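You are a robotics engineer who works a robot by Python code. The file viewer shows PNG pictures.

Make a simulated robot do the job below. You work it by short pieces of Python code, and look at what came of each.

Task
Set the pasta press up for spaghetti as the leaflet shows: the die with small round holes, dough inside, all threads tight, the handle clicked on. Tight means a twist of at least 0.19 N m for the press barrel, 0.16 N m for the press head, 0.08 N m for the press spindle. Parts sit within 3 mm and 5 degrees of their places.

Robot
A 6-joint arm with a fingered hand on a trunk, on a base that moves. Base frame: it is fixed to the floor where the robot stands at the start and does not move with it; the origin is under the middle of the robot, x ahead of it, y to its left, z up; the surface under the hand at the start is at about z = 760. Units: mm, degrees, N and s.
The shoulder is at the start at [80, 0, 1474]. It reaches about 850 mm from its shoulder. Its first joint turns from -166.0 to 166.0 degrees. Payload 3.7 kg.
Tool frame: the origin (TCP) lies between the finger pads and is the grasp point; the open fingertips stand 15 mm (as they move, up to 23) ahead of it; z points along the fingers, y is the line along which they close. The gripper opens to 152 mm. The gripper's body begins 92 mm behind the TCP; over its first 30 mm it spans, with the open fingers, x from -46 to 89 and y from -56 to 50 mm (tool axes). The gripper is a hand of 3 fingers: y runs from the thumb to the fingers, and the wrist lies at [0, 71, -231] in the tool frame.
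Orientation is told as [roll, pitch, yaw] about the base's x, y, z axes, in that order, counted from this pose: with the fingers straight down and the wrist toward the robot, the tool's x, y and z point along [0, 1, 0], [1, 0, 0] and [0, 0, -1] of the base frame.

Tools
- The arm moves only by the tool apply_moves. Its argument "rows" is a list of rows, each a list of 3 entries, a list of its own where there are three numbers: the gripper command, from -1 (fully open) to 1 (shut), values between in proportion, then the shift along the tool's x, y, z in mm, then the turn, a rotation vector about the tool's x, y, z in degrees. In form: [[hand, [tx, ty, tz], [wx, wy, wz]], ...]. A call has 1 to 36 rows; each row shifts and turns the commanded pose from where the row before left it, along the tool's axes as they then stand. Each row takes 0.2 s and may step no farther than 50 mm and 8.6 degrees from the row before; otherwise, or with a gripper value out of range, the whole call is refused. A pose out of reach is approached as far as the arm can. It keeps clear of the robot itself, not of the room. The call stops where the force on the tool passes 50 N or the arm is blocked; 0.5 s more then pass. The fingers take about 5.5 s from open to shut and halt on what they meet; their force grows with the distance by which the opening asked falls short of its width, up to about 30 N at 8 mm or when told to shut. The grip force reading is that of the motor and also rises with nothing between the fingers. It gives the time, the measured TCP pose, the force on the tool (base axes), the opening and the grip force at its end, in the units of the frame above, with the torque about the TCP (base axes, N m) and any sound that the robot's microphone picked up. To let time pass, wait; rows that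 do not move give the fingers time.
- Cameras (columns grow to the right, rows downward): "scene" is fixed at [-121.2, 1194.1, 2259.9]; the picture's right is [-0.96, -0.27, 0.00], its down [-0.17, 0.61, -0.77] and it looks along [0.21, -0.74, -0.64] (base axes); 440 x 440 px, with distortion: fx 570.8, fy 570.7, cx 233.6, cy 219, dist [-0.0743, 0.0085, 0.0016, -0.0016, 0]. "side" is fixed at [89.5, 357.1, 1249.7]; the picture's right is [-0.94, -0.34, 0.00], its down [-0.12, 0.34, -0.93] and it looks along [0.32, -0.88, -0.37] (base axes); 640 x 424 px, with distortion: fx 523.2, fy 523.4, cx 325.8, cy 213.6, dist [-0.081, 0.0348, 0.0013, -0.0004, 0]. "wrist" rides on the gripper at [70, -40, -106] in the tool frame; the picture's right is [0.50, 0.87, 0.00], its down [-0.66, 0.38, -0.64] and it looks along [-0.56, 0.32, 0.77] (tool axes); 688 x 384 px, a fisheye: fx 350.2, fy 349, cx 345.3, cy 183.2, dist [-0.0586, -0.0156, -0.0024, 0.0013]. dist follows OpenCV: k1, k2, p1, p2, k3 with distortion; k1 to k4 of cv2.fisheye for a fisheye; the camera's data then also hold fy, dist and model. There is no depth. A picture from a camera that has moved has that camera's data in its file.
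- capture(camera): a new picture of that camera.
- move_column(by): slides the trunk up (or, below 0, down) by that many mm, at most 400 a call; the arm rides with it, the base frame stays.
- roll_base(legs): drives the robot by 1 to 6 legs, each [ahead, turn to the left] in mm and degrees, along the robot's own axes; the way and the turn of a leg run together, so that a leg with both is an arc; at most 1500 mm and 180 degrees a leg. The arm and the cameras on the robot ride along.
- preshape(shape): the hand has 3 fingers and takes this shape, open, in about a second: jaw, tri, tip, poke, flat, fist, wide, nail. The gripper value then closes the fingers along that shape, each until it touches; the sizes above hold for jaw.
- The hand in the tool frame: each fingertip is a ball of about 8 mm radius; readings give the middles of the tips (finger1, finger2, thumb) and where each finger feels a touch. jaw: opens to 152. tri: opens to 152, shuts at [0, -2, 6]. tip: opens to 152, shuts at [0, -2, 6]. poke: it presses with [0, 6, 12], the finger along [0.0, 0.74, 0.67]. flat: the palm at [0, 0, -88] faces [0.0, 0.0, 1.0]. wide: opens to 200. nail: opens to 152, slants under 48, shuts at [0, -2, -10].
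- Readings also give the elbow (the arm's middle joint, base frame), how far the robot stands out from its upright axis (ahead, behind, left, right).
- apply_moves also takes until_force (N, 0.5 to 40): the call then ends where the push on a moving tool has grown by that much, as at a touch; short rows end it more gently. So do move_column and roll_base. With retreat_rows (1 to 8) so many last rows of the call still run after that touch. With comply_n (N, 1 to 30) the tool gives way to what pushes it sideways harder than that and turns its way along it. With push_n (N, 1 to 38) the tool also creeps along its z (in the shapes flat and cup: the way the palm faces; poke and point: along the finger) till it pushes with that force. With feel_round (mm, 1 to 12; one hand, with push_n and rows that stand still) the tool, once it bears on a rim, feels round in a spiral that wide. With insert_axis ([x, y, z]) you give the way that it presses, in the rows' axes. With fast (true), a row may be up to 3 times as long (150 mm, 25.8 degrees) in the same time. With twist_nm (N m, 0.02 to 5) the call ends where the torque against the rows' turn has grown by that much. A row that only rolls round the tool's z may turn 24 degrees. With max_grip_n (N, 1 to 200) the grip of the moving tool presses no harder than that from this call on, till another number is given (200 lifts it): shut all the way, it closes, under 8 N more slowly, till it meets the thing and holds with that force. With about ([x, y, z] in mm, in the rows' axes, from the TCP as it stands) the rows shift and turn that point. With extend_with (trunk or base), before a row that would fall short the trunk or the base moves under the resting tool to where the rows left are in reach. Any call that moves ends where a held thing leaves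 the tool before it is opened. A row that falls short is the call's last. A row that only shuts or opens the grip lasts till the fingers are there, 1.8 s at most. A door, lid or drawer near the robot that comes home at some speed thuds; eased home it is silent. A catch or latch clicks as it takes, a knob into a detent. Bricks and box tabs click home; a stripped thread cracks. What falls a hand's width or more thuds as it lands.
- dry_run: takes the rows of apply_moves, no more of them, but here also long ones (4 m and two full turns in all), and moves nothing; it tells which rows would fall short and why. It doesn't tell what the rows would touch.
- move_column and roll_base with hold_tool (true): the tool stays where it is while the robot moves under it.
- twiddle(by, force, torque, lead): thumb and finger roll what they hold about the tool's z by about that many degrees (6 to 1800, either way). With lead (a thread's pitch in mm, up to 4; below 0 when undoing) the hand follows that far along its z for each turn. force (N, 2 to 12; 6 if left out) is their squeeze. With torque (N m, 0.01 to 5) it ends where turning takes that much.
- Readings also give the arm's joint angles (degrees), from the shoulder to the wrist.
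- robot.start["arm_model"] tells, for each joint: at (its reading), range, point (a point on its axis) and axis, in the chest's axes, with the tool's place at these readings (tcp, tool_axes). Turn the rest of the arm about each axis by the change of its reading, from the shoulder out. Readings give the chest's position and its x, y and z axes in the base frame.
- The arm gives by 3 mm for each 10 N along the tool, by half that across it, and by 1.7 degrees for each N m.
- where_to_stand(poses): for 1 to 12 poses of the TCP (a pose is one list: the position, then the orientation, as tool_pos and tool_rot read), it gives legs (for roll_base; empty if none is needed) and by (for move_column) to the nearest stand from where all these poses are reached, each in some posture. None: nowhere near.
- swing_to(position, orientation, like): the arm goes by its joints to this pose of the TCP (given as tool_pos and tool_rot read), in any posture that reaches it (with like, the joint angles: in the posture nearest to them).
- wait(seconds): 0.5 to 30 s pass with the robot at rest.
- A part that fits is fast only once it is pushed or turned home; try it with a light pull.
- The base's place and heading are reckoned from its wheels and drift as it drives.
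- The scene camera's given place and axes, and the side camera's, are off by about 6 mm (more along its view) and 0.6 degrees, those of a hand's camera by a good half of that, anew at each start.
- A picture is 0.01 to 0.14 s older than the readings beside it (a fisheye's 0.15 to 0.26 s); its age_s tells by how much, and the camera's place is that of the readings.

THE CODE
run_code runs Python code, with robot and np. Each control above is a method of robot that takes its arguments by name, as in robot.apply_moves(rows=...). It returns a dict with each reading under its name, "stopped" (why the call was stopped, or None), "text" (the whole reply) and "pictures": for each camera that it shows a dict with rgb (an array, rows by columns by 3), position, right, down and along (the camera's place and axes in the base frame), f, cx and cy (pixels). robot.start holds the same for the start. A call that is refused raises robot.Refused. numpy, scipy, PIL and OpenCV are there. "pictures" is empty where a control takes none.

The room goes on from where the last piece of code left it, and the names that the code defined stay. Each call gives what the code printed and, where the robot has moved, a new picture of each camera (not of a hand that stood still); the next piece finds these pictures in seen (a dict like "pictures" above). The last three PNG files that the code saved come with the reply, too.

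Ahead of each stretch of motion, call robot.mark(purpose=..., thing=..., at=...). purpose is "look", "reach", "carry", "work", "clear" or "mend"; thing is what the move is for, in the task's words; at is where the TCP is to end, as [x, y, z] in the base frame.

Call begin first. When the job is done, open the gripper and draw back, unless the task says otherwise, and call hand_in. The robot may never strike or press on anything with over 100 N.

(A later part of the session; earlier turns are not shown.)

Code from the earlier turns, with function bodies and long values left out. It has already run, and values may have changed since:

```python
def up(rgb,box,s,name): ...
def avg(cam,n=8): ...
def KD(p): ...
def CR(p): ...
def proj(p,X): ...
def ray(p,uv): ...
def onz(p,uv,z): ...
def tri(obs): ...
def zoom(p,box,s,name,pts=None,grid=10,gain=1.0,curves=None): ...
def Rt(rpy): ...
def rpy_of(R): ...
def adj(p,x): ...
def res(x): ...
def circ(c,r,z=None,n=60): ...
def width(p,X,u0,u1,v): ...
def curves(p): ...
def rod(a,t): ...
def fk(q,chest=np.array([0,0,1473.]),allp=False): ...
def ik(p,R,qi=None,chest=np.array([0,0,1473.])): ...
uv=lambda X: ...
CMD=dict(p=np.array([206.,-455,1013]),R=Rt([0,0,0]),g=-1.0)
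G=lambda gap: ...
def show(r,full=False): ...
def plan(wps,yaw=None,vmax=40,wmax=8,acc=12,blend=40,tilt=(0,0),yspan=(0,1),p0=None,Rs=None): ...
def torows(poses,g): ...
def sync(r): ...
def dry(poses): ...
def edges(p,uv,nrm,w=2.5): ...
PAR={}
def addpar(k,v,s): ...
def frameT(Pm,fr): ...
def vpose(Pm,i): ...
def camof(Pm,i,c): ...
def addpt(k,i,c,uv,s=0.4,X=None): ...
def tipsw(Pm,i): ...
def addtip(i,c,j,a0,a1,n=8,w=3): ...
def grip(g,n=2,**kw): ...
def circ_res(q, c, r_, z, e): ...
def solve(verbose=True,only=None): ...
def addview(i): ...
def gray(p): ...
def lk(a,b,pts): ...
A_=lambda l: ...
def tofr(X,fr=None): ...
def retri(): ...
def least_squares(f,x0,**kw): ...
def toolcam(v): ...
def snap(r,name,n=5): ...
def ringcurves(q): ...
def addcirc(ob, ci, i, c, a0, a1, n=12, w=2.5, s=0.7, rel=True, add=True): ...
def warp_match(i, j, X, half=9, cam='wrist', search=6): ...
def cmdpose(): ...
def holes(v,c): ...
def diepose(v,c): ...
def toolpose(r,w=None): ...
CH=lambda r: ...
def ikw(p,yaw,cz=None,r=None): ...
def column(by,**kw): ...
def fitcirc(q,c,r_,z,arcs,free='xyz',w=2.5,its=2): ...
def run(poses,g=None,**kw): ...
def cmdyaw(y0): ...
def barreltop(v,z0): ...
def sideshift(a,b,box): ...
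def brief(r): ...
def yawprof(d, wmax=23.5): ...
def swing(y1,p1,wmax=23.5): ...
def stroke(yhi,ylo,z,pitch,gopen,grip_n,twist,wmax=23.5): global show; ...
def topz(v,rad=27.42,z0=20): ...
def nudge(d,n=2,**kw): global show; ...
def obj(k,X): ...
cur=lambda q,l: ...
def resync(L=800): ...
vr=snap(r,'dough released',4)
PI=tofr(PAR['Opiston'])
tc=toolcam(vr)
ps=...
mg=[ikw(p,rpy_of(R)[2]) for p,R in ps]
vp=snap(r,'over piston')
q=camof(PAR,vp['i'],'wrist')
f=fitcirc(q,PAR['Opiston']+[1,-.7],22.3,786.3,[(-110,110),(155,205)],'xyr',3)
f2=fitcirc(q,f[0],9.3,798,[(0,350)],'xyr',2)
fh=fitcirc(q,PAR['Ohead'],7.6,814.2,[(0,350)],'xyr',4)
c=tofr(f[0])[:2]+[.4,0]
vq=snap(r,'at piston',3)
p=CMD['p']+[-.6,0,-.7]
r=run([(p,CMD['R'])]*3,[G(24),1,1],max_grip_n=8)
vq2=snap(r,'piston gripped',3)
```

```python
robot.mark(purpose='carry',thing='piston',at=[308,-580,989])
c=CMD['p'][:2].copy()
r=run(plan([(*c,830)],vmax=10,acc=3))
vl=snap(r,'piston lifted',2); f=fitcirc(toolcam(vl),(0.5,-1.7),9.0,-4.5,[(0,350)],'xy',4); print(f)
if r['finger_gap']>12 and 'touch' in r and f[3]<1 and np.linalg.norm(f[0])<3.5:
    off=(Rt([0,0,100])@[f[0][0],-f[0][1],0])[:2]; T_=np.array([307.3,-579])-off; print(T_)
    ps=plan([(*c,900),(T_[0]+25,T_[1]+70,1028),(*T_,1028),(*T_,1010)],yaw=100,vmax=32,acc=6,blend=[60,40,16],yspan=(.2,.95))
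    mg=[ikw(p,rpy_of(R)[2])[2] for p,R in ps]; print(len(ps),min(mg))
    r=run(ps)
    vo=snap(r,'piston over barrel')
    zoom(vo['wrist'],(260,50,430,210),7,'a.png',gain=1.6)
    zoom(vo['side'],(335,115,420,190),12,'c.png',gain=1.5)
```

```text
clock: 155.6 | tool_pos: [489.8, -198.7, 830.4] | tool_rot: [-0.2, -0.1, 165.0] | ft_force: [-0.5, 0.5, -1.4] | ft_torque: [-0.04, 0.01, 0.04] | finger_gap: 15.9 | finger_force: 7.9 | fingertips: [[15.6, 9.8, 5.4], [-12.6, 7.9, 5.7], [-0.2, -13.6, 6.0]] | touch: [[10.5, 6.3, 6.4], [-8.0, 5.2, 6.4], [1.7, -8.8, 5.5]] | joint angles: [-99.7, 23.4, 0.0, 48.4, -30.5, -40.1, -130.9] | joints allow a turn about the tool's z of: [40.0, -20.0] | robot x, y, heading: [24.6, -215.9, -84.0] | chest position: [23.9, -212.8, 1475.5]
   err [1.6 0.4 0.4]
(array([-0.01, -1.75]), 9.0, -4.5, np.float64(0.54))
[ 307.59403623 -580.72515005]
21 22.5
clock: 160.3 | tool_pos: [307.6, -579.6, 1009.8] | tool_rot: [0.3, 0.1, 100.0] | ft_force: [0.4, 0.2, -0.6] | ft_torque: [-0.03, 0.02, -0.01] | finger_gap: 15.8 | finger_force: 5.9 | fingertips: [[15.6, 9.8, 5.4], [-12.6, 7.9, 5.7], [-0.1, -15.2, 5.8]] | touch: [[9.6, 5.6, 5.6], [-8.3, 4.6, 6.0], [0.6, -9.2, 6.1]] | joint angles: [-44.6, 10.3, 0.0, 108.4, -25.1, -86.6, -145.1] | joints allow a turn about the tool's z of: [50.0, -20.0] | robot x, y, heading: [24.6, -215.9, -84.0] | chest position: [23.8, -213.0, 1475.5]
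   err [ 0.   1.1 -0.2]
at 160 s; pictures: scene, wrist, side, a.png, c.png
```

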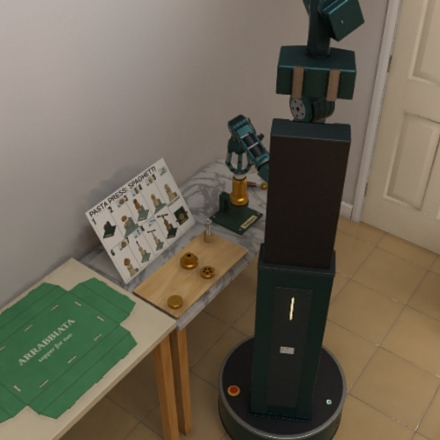

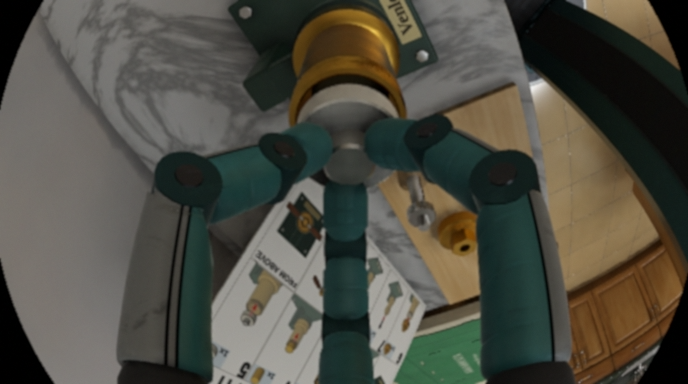

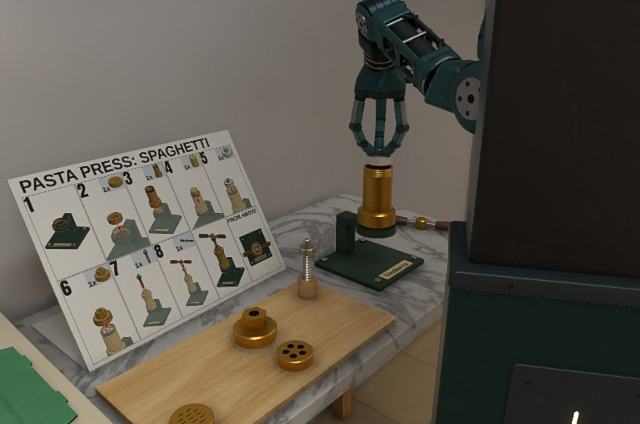

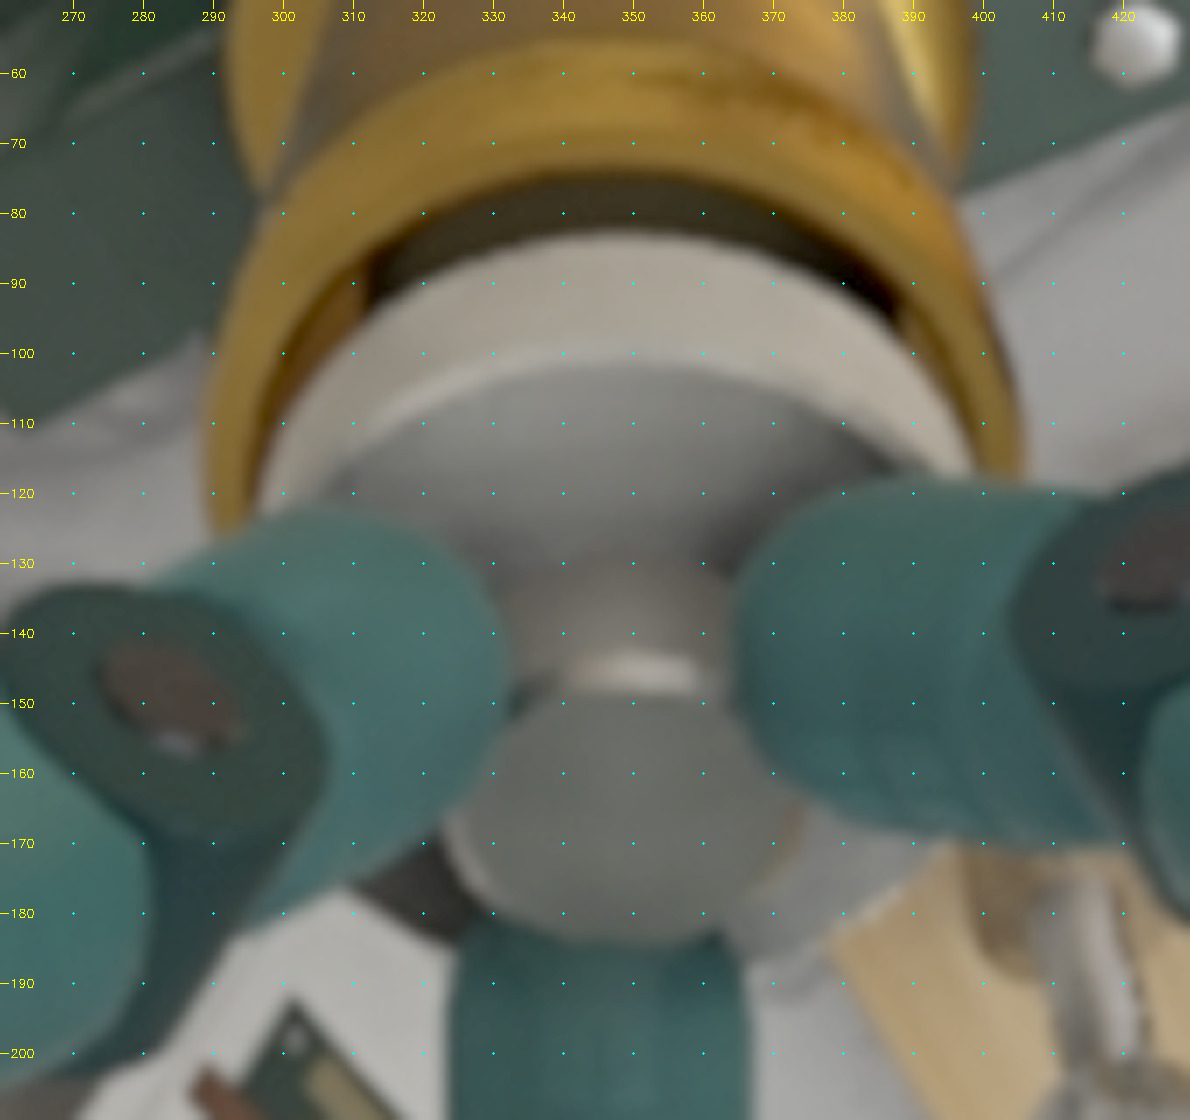

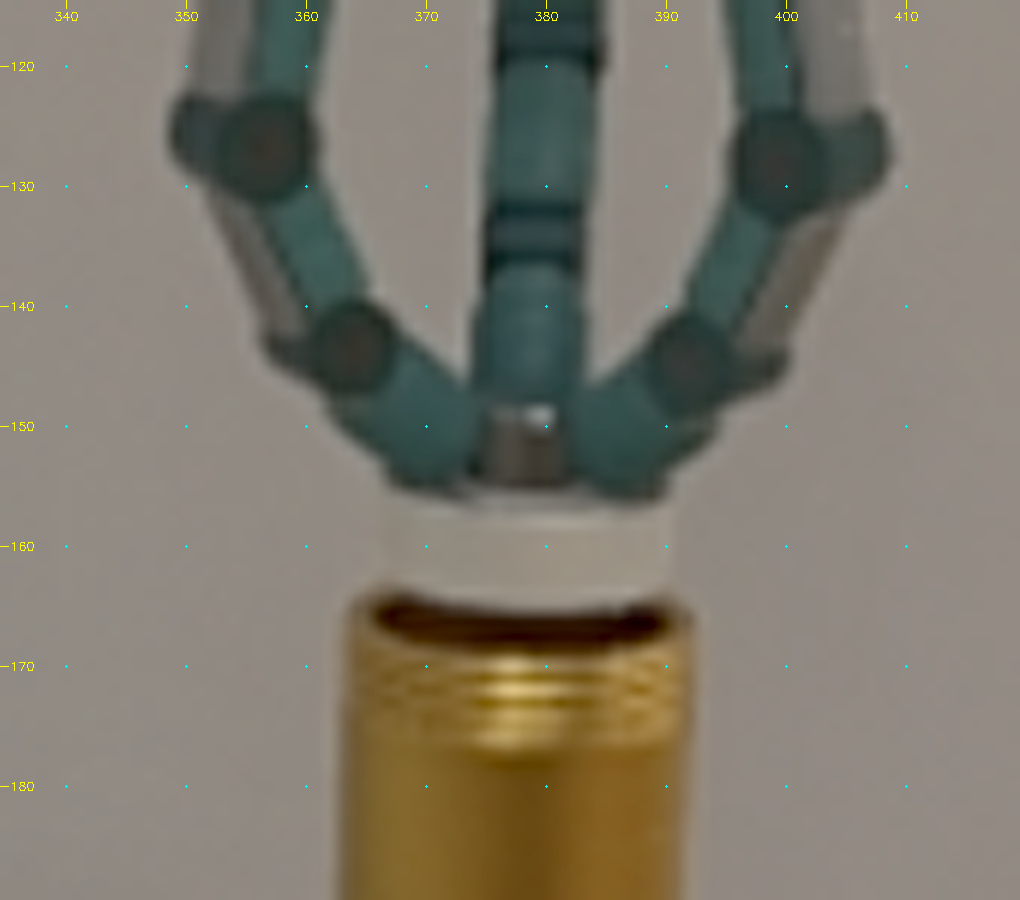

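```python
tc=toolcam(vo); zt=vpose(PAR,vo['i'])[0][2]
fb=fitcirc(tc,(0,-1),23.7,971.5-zt,[(-80,80)],'xy',3); fp=fitcirc(tc,(0,-1.7),22.3,-30.5,[(-50,50)],'xy',3); fp0=fitcirc(toolcam(vq2),(0,-1.7),22.3,-30.5,[(-50,50)],'xy',3)
print(zt,fb,fp,fp0)
pc=(fp[0]+np.array([0.2,-1.7]))/2
d=(CMD['R']@np.r_[(fb[0]-pc)*[1,-1],0])[:2]; print(d)
if np.linalg.norm(d)<2.5:
    c=CMD['p'][:2]+0.7*d
    r=run(plan([(*c,1007),(*c,988)],vmax=2.5,blend=2),until_force=1.8)
    vi=snap(r,'piston in',3); zoom(vi['wrist'],(260,50,430,210),6,'a.png',gain=1.6); zoom(vi['side'],(335,115,420,190),10,'c.png',gain=1.5)
```

```text
1010.2289615780509 (array([ 0.75, -0.22]), 23.7, np.float64(-38.73), np.float64(0.72)) (array([ 1.22, -0.84]), 22.3, -30.5, np.float64(0.34)) (array([ 1.26, -0.96]), 22.3, -30.5, np.float64(0.29))
[ 0.14293828 -1.04099407]
clock: 162.8 | tool_pos: [307.2, -580.8, 988.1] | tool_rot: [0.2, 0.2, 100.1] | ft_force: [0.1, 1.1, -0.2] | ft_torque: [0.0, 0.0, 0.02] | finger_gap: 15.8 | finger_force: 5.8 | fingertips: [[15.6, 9.8, 5.4], [-14.0, 8.5, 6.4], [-0.1, -15.2, 5.8]] | touch: [[10.7, 6.5, 5.9], [-8.0, 5.7, 6.0], [0.9, -9.4, 5.0]] | joint angles: [-44.4, 9.1, 0.0, 105.0, -25.2, -82.3, -143.3] | joints allow a turn about the tool's z of: [60.0, -20.0] | robot x, y, heading: [24.6, -215.9, -84.0] | chest position: [23.9, -212.7, 1475.5]
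   err [-0.5  0.7  0.1]
at 163 s; pictures: scene, wrist, side, a.png, c.png
```

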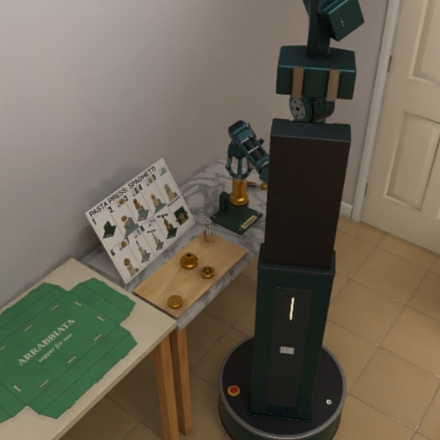

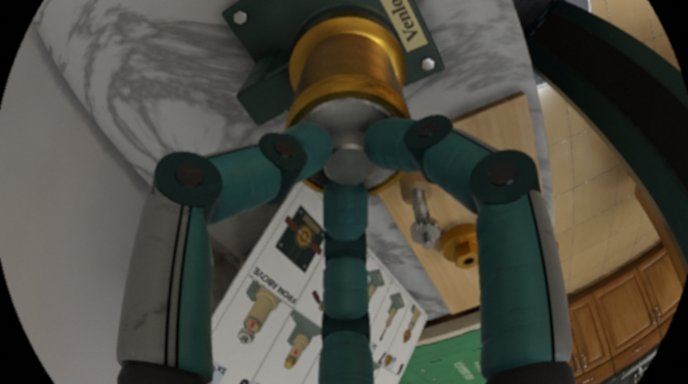

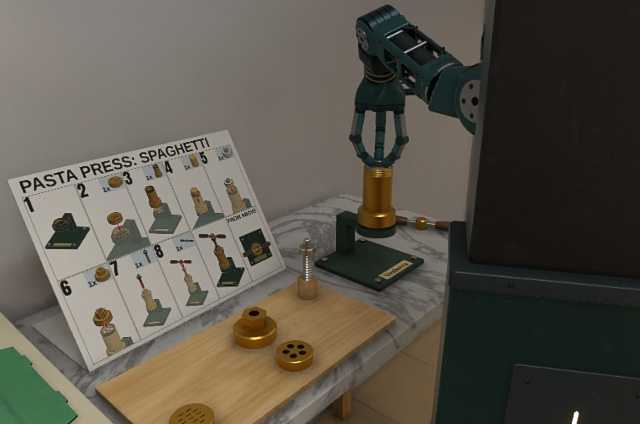

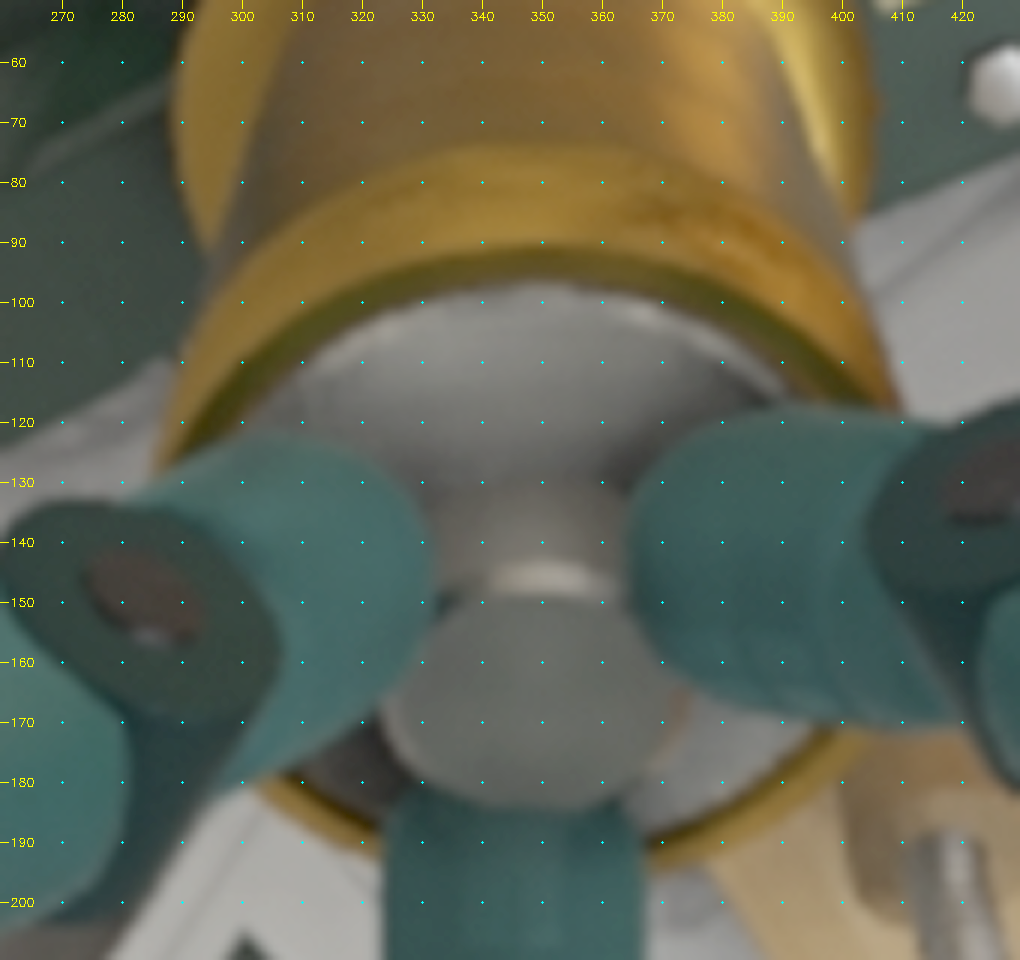

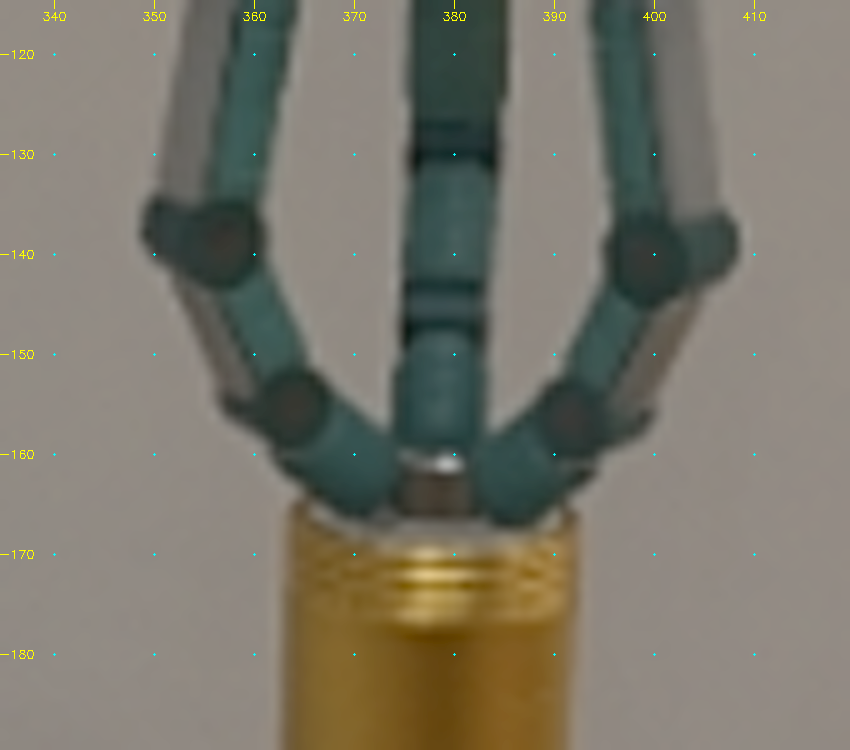

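```python
robot.mark(purpose='clear',thing='piston',at=[307,-581,1010])
r=grip(G(46),1)
vr2=snap(r,'piston released',5); zoom(vr2['wrist'],(260,50,430,210),7,'a.png',gain=1.6)
tc=toolcam(vr2); print('rim',fitcirc(tc,(1,-1),27.42,-17,[(100,260)],'xyz',4),'disc',fitcirc(tc,(1,-1),22.3,-33,[(100,260)],'xyz',4),'knob',fitcirc(tc,(1,-1),9.0,-21,[(0,350)],'xyz',4))
```

```text
clock: 164.1 | tool_pos: [307.3, -580.9, 988.1] | tool_rot: [0.2, 0.2, 100.0] | ft_force: [-0.2, -0.3, -0.3] | mean force: [0.22, 0.05, -0.13] | ft_torque: [0.02, 0.03, -0.01] | finger_gap: 45.0 | finger_force: 0.3 | fingertips: [[26.9, 15.4, 6.9], [-26.4, 15.2, 6.3], [-0.2, -31.0, 6.1]] | joint angles: [-44.4, 9.1, 0.0, 105.0, -25.2, -82.3, -143.3] | joints allow a turn about the tool's z of: [60.0, -20.0] | robot x, y, heading: [24.6, -215.9, -84.0] | chest position: [23.8, -212.9, 1475.5]
   err [-0.4  0.6  0.1]
rim (array([ 0.15, -1.97]), 27.42, np.float64(-16.53), np.float64(0.74)) disc (array([6.82, 2.99]), 22.3, np.float64(-24.69), np.float64(1.29)) knob (array([4.5 , 0.75]), 9.0, np.float64(-11.82), np.float64(1.02))
at 164 s; pictures: scene, wrist, side, a.png
```

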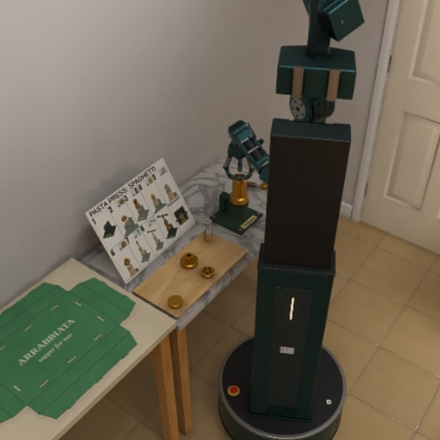

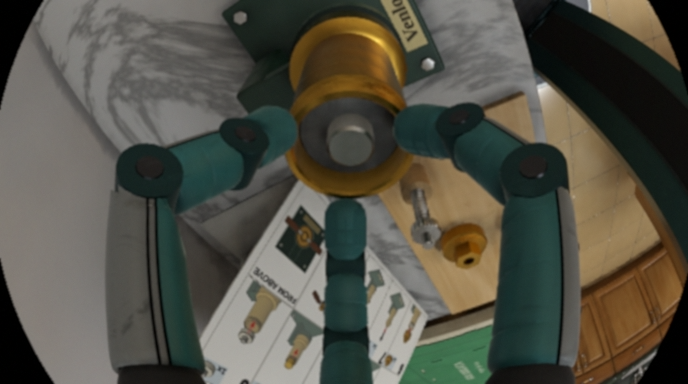

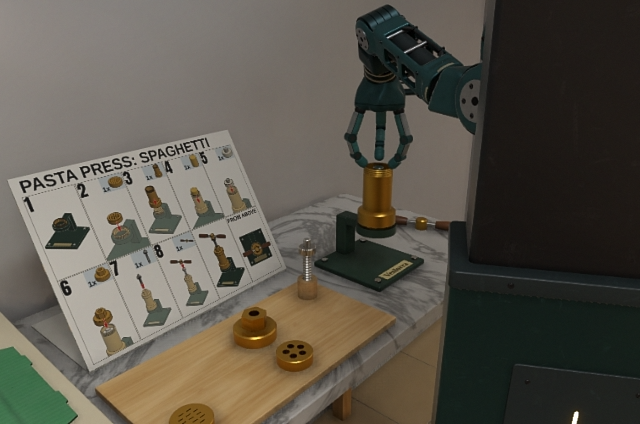

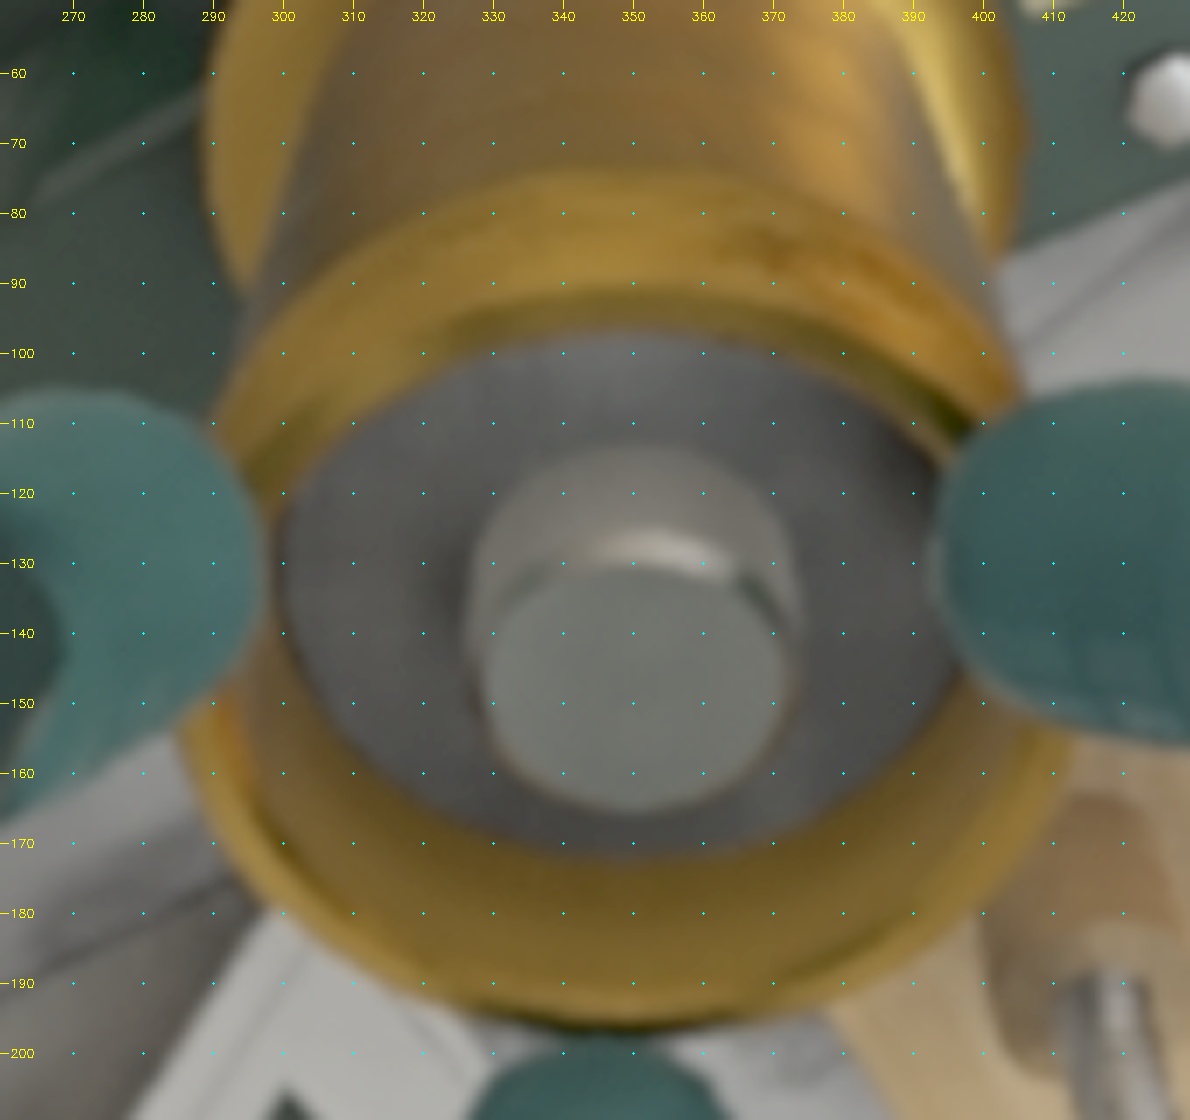

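```python
print('disc',fitcirc(tc,(0.3,-1.7),22.3,-29.5,[(100,260)],'xyz',3),'knob',fitcirc(tc,(.3,-1.7),9.0,-17.5,[(0,350)],'xyz',2.5))
for z in(-28,-30,-32): print(z,fitcirc(tc,(0.3,-1.7),22.3,z,[(100,260)],'xy',4),fitcirc(tc,(0.3,-1.7),9,z+12,[(0,350)],'xy',4))
print('bore',fitcirc(tc,(0.3,-1.7),23.7,-16.7,[(-50,50),(120,240)],'xy',2))
q=camof(PAR,vr2['i'],'side'); zoom(q,(355,152,402,178),28,'a.png',gain=1.6,curves=[proj(q,circ(PAR['Oring'],9.7,970)),proj(q,circ(PAR['Oring'],23.7,971.7))])
zoom(vi['side'],(355,152,402,178),28,'b.png',gain=1.6)
# dough top before the piston went in, centre held within the bore
t0=toolcam(vr)
for z in(-45,-47,-49): print('dough',z,fitcirc(t0,(-3,-2),21.2,z,[(100,260)],'xyr',4))
print(vpose(PAR,vr['i'])[0],vpose(PAR,vr2['i'])[0])
```

```text
disc (array([ 0.85, -2.33]), 22.3, np.float64(-28.75), np.float64(0.4)) knob (array([-0.62, -2.71]), 9.0, np.float64(-18.91), np.float64(0.24))
-28 (array([ 1.43, -1.96]), 22.3, -28, np.float64(0.37)) (array([ 1.04, -1.67]), 9, -16, np.float64(0.27))
-30 (array([-0.03, -2.82]), 22.3, -30, np.float64(0.54)) (array([-0.1, -2.4]), 9, -18, np.float64(0.24))
-32 (array([-1.48, -3.47]), 22.3, -32, np.float64(0.61)) (array([-1.27, -3.1 ]), 9, -20, np.float64(0.24))
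bore (array([-0.33, -1.6 ]), 23.7, -16.7, np.float64(0.62))
dough -45 (array([-1.62, -1.89]), np.float64(20.4), -45, np.float64(0.19))
dough -47 (array([-2.51, -2.36]), np.float64(20.77), -47, np.float64(0.22))
dough -49 (array([-3.49, -2.93]), np.float64(21.04), -49, np.float64(0.23))
[ 315.54268805 -571.22850173  988.85622145] [ 318.75549444 -572.14782955  988.31541268]
at 164 s; pictures: a.png, b.png
```

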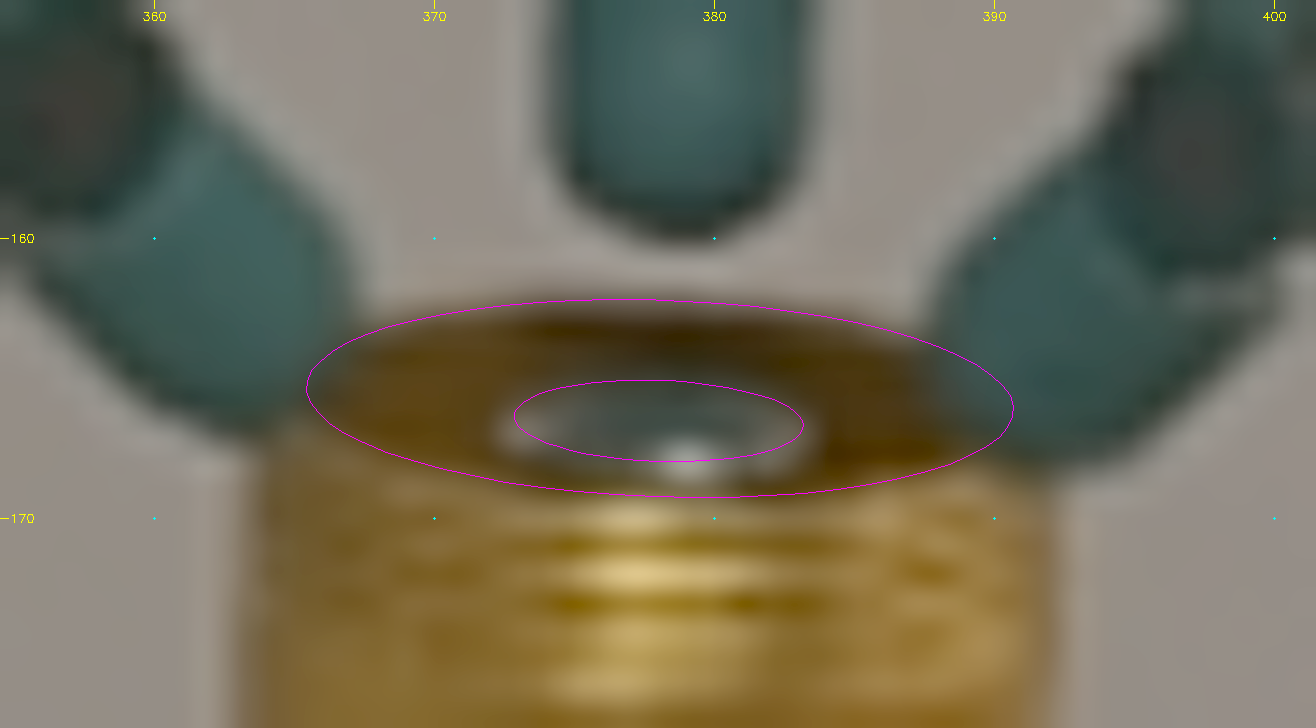

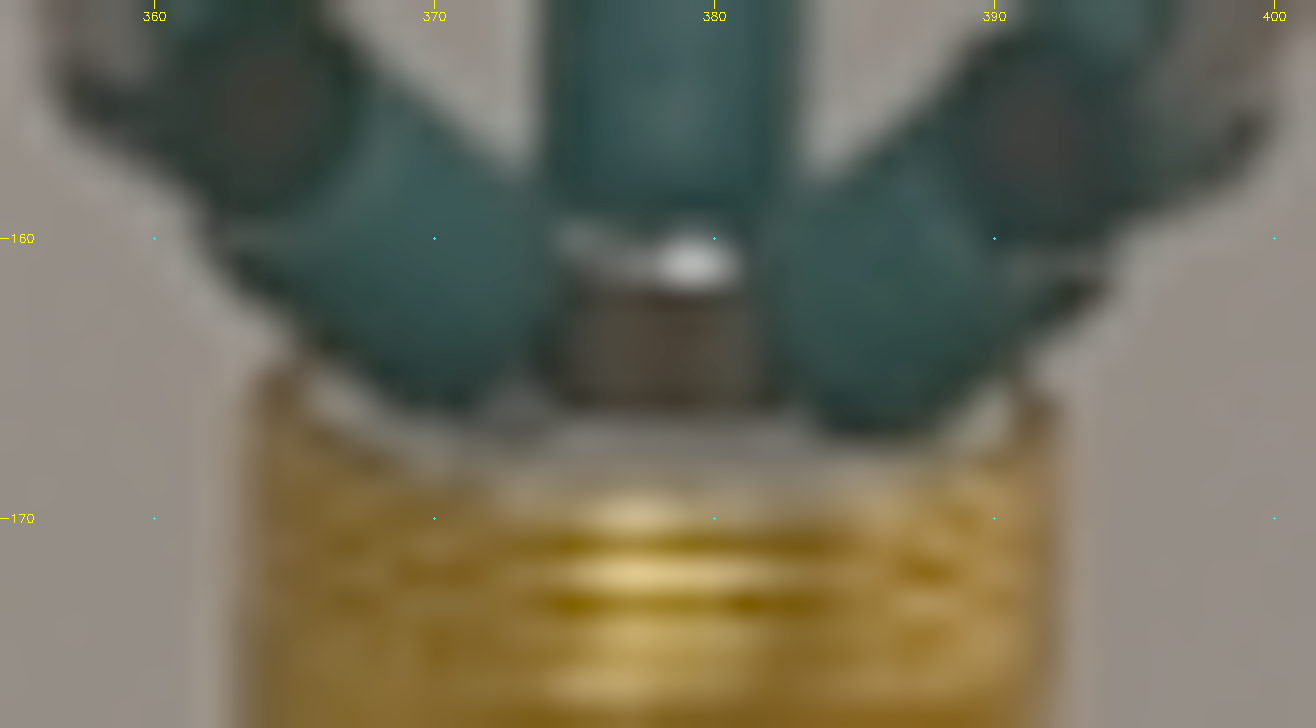

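```python
PAR['Ohead']=np.array([425.5,-253.5]); HD=tofr(PAR['Ohead']); print(HD,ikw((HD[0],HD[1],789.5),152))
robot.mark(purpose='reach',thing='press head',at=[HD[0],HD[1],790])
ps=plan([(*CMD['p'][:2],1022),(HD[0]-18,HD[1]-55,975),(HD[0],HD[1],900),(HD[0],HD[1],845)],yaw=152,blend=[25,70,30],acc=8,yspan=(.05,.9))
mg=[ikw(p,rpy_of(R)[2]) for p,R in ps]; print(len(ps),min(m[2] for m in mg),max(m[1] for m in mg))
r=run(ps,G(78))
vh=snap(r,'over head')
q=camof(PAR,vh['i'],'wrist'); f=fitcirc(q,PAR['Ohead'],7.8,814.2,[(0,350)],'xyr',5); f2=fitcirc(q,f[0],32.7,789,[(-110,110)],'xyr',4); print(f,f2,tofr(f[0]),vpose(PAR,vh['i'])[0])
zoom(q,(250,20,440,200),6,'a.png',gain=1.4,curves=[proj(q,circ(f[0],f[1],f[2])),proj(q,circ(f2[0],f2[1],f2[2]))])
zoom(vh['side'],(210,270,300,360),11,'c.png',gain=1.5)
```

```text
[ 421.64054013 -263.7344125     0.        ] (array([ -95.,   11.,    0.,   57.,  -37.,  -42., -119.]), np.float64(0.0), np.float64(53.0), array([ 132., -274., 1148.]))
16 25.6 0.0
clock: 167.7 | tool_pos: [420.7, -262.6, 846.1] | tool_rot: [-0.3, -0.1, 151.9] | ft_force: [0.5, 0.2, 0.2] | ft_torque: [-0.03, 0.01, -0.01] | finger_gap: 77.3 | finger_force: 0.2 | fingertips: [[41.2, 24.7, 6.8], [-40.1, 22.9, 5.9], [0.1, -46.7, 6.7]] | joint angles: [-94.7, 7.1, 0.0, 76.5, -29.6, -54.3, -129.6] | joints allow a turn about the tool's z of: [130.0, -20.0] | robot x, y, heading: [24.6, -215.9, -84.0] | chest position: [23.9, -212.8, 1475.5]
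   err [-0.9  1.1  1.1]
(array([ 424.77, -254.39]), np.float64(7.99), 814.2, np.float64(0.28)) (array([ 425.66, -253.21]), np.float64(33.12), 789, np.float64(1.06)) [ 420.89261247 -264.60940063    0.        ] [ 425.57022962 -251.61804857  846.16979491]
at 168 s; pictures: scene, wrist, side, a.png, c.png
```

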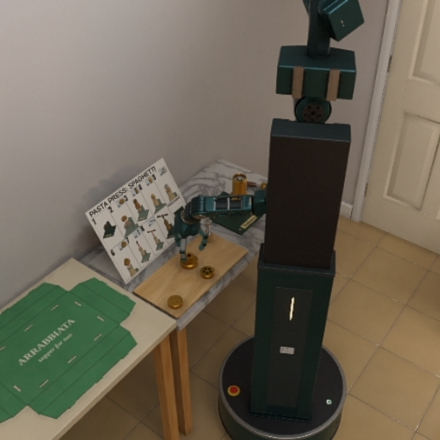

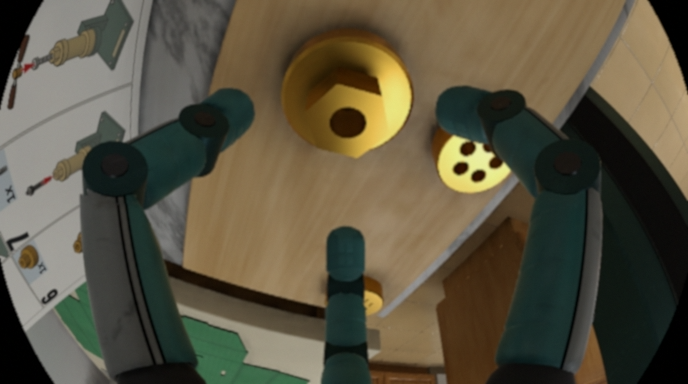

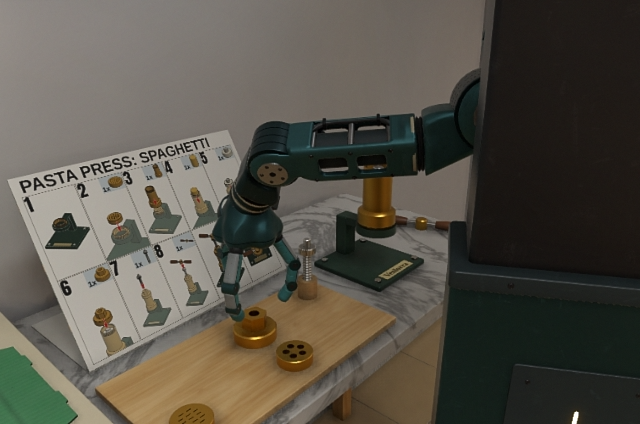

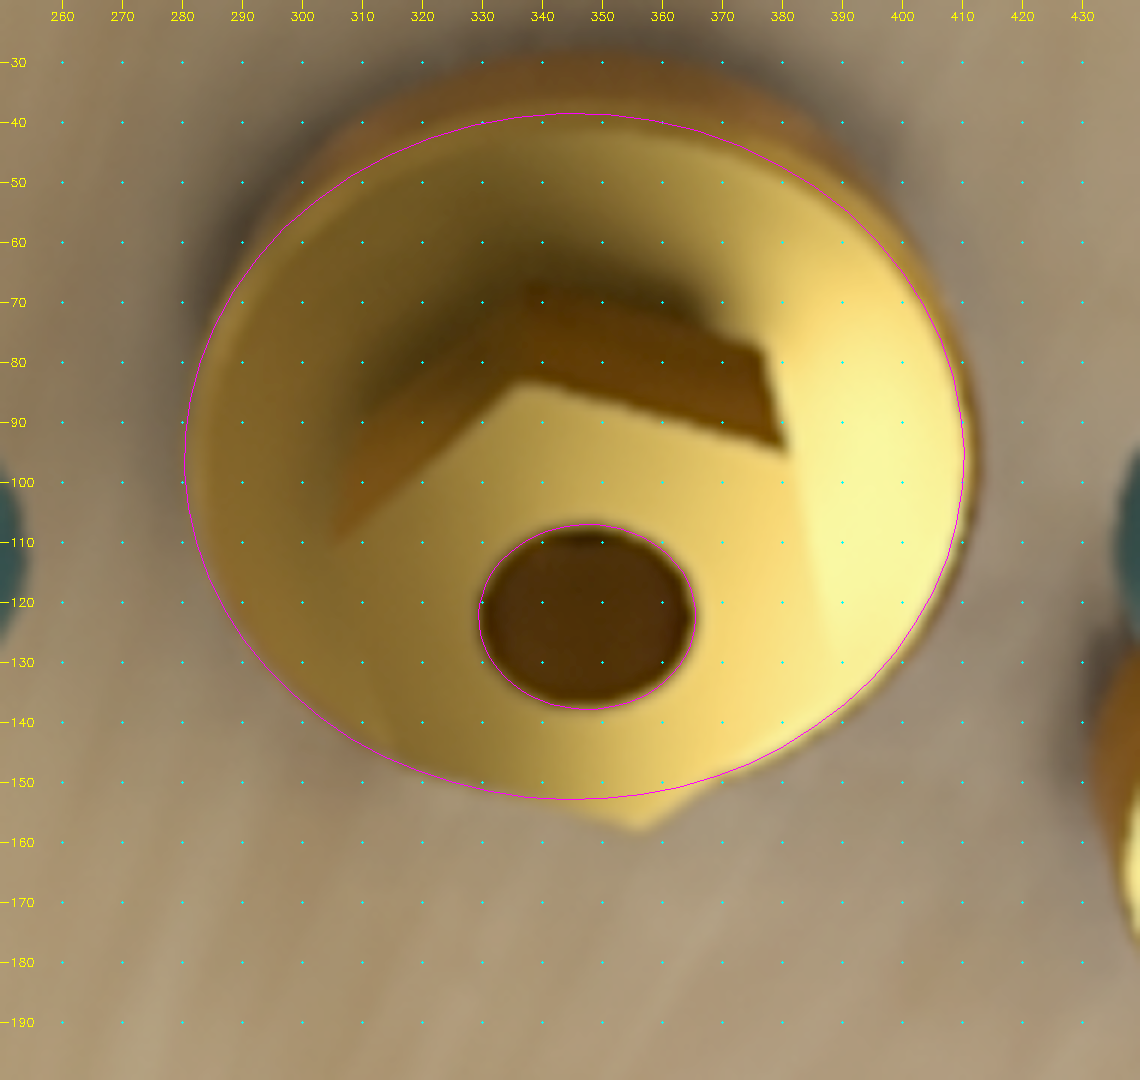

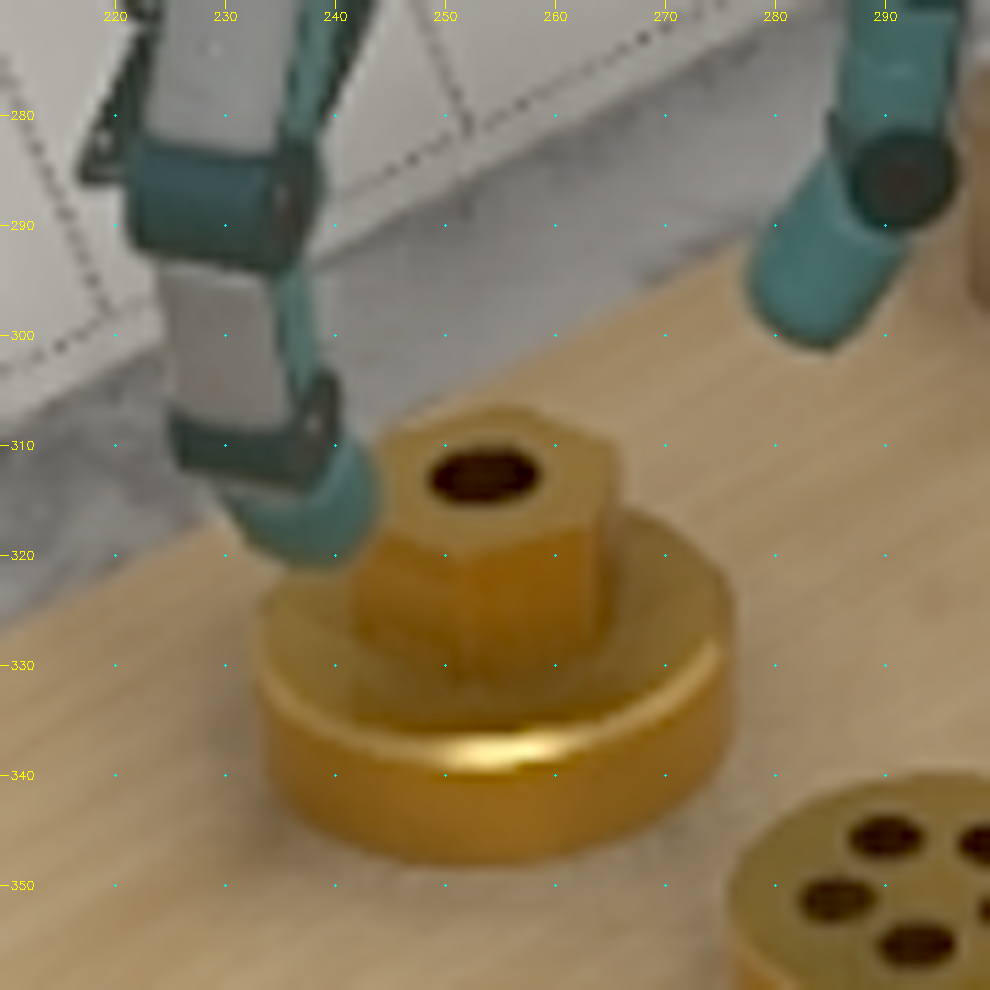

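```python
c=np.array([421.2,-264.7])
ps=plan([(*c,825),(*c,790.3)],vmax=15,acc=4,blend=10)
r=run(ps+[ps[-1]]*2,[G(75)]*(len(ps)+1)+[1],max_grip_n=22)
vg=snap(r,'head gripped',3); tc=toolcam(vg)
print(fitcirc(tc,(0,0),7.9,24,[(0,350)],'xyr',5),fitcirc(tc,(0,0),33.3,-1.5,[(70,130),(230,290)],'xyr',4),vpose(PAR,vg['i'])[0])
```

```text
clock: 170.9 | tool_pos: [420.8, -264.2, 789.5] | tool_rot: [-0.2, -0.1, 151.9] | ft_force: [1.0, 0.3, -0.1] | mean force: [0.4, -0.19, 0.21] | ft_torque: [-0.04, 0.0, 0.0] | finger_gap: 62.6 | finger_force: 22.1 | fingertips: [[34.2, 19.2, 5.8], [-33.8, 19.5, 6.1], [0.5, -37.9, 5.0]] | touch: [[28.9, 17.0, 5.6], [-29.6, 16.9, 6.1], [-0.1, -33.0, 5.4]] | joint angles: [-94.4, 11.0, 0.0, 58.0, -36.6, -41.9, -119.4] | joints allow a turn about the tool's z of: [60.0, -20.0] | robot x, y, heading: [24.6, -215.9, -84.0] | chest position: [23.9, -213.8, 1476.5]
   err [-0.4  0.5 -0.8]
(array([-1.84, -1.12]), np.float64(8.23), 24, np.float64(0.26)) (array([-3.53, -1.59]), np.float64(34.12), -1.5, np.float64(0.31)) [ 424.9020228  -253.74969494  789.81461069]
at 171 s; pictures: scene, wrist, side
```

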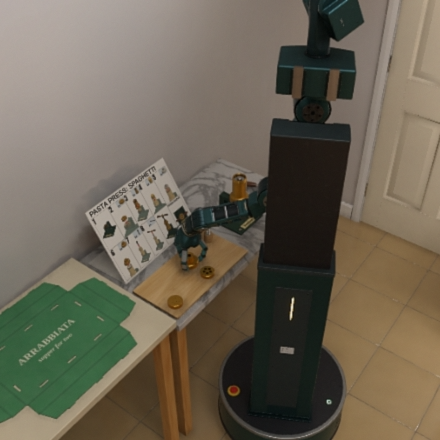

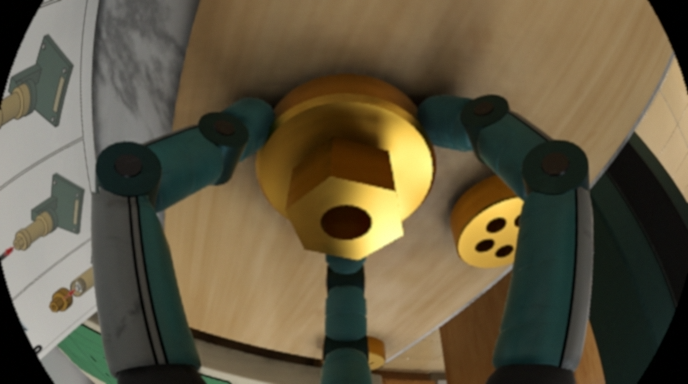

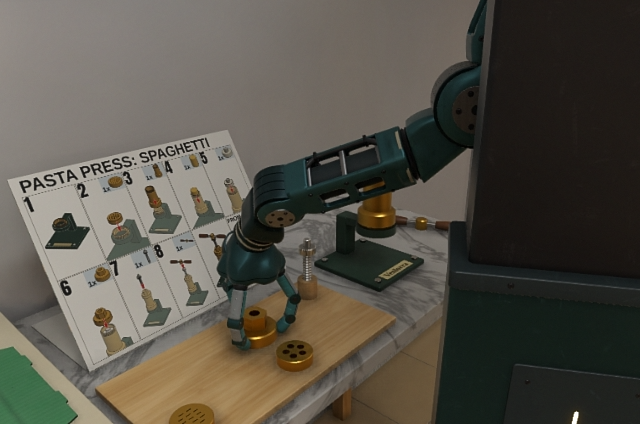

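```python
robot.mark(purpose='carry',thing='press head',at=[308,-579,987])
AXIS=np.array([307.6,-579.4])
ps=plan([(*c,910),(AXIS[0]+25,AXIS[1]+75,1022),(*AXIS,1022),(*AXIS,1000)],yaw=121,vmax=28,acc=4,blend=[70,40,18],yspan=(.35,.93))
mg=[ikw(p,rpy_of(R)[2])[2] for p,R in ps]; print(len(ps),min(mg))
if min(mg)>2:
    r=run(ps)
    vo=snap(r,'head over barrel'); tc=toolcam(vo)
    print(fitcirc(tc,(-1.8,-1.1),8.2,24,[(0,350)],'xyr',5),fitcirc(tc,(-3.5,-1.6),34.1,-1.5,[(70,130),(230,290)],'xyr',4),vpose(PAR,vo['i'])[0])
    zoom(vo['wrist'],(240,10,450,270),5,'a.png',gain=1.5); zoom(vo['side'],(335,115,420,190),12,'c.png',gain=1.5)
```

```text
24 5.9
clock: 176.0 | tool_pos: [308.8, -580.1, 1002.2] | tool_rot: [0.3, 0.1, 121.2] | ft_force: [-0.5, 0.0, -3.7] | ft_torque: [0.02, 0.03, -0.02] | finger_gap: 62.6 | finger_force: 21.8 | fingertips: [[34.2, 19.2, 5.8], [-33.8, 19.5, 6.1], [0.5, -37.9, 5.0]] | touch: [[28.9, 18.3, 5.9], [-29.5, 16.7, 6.2], [0.2, -33.3, 5.0]] | joint angles: [-40.7, 7.8, 0.0, 109.7, -10.5, -78.7, -166.0] | joints allow a turn about the tool's z of: [80.0, 0.0] | robot x, y, heading: [24.6, -215.9, -84.0] | chest position: [23.8, -214.2, 1476.6]
   err [ 1.2 -0.7  2.2]
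(array([-1.69, -1.16]), np.float64(8.28), 24, np.float64(0.24)) (array([-3.11, -1.33]), np.float64(34.21), -1.5, np.float64(0.81)) [ 319.39791635 -571.79000141 1001.80679992]
at 176 s; pictures: scene, wrist, side, a.png, c.png
```

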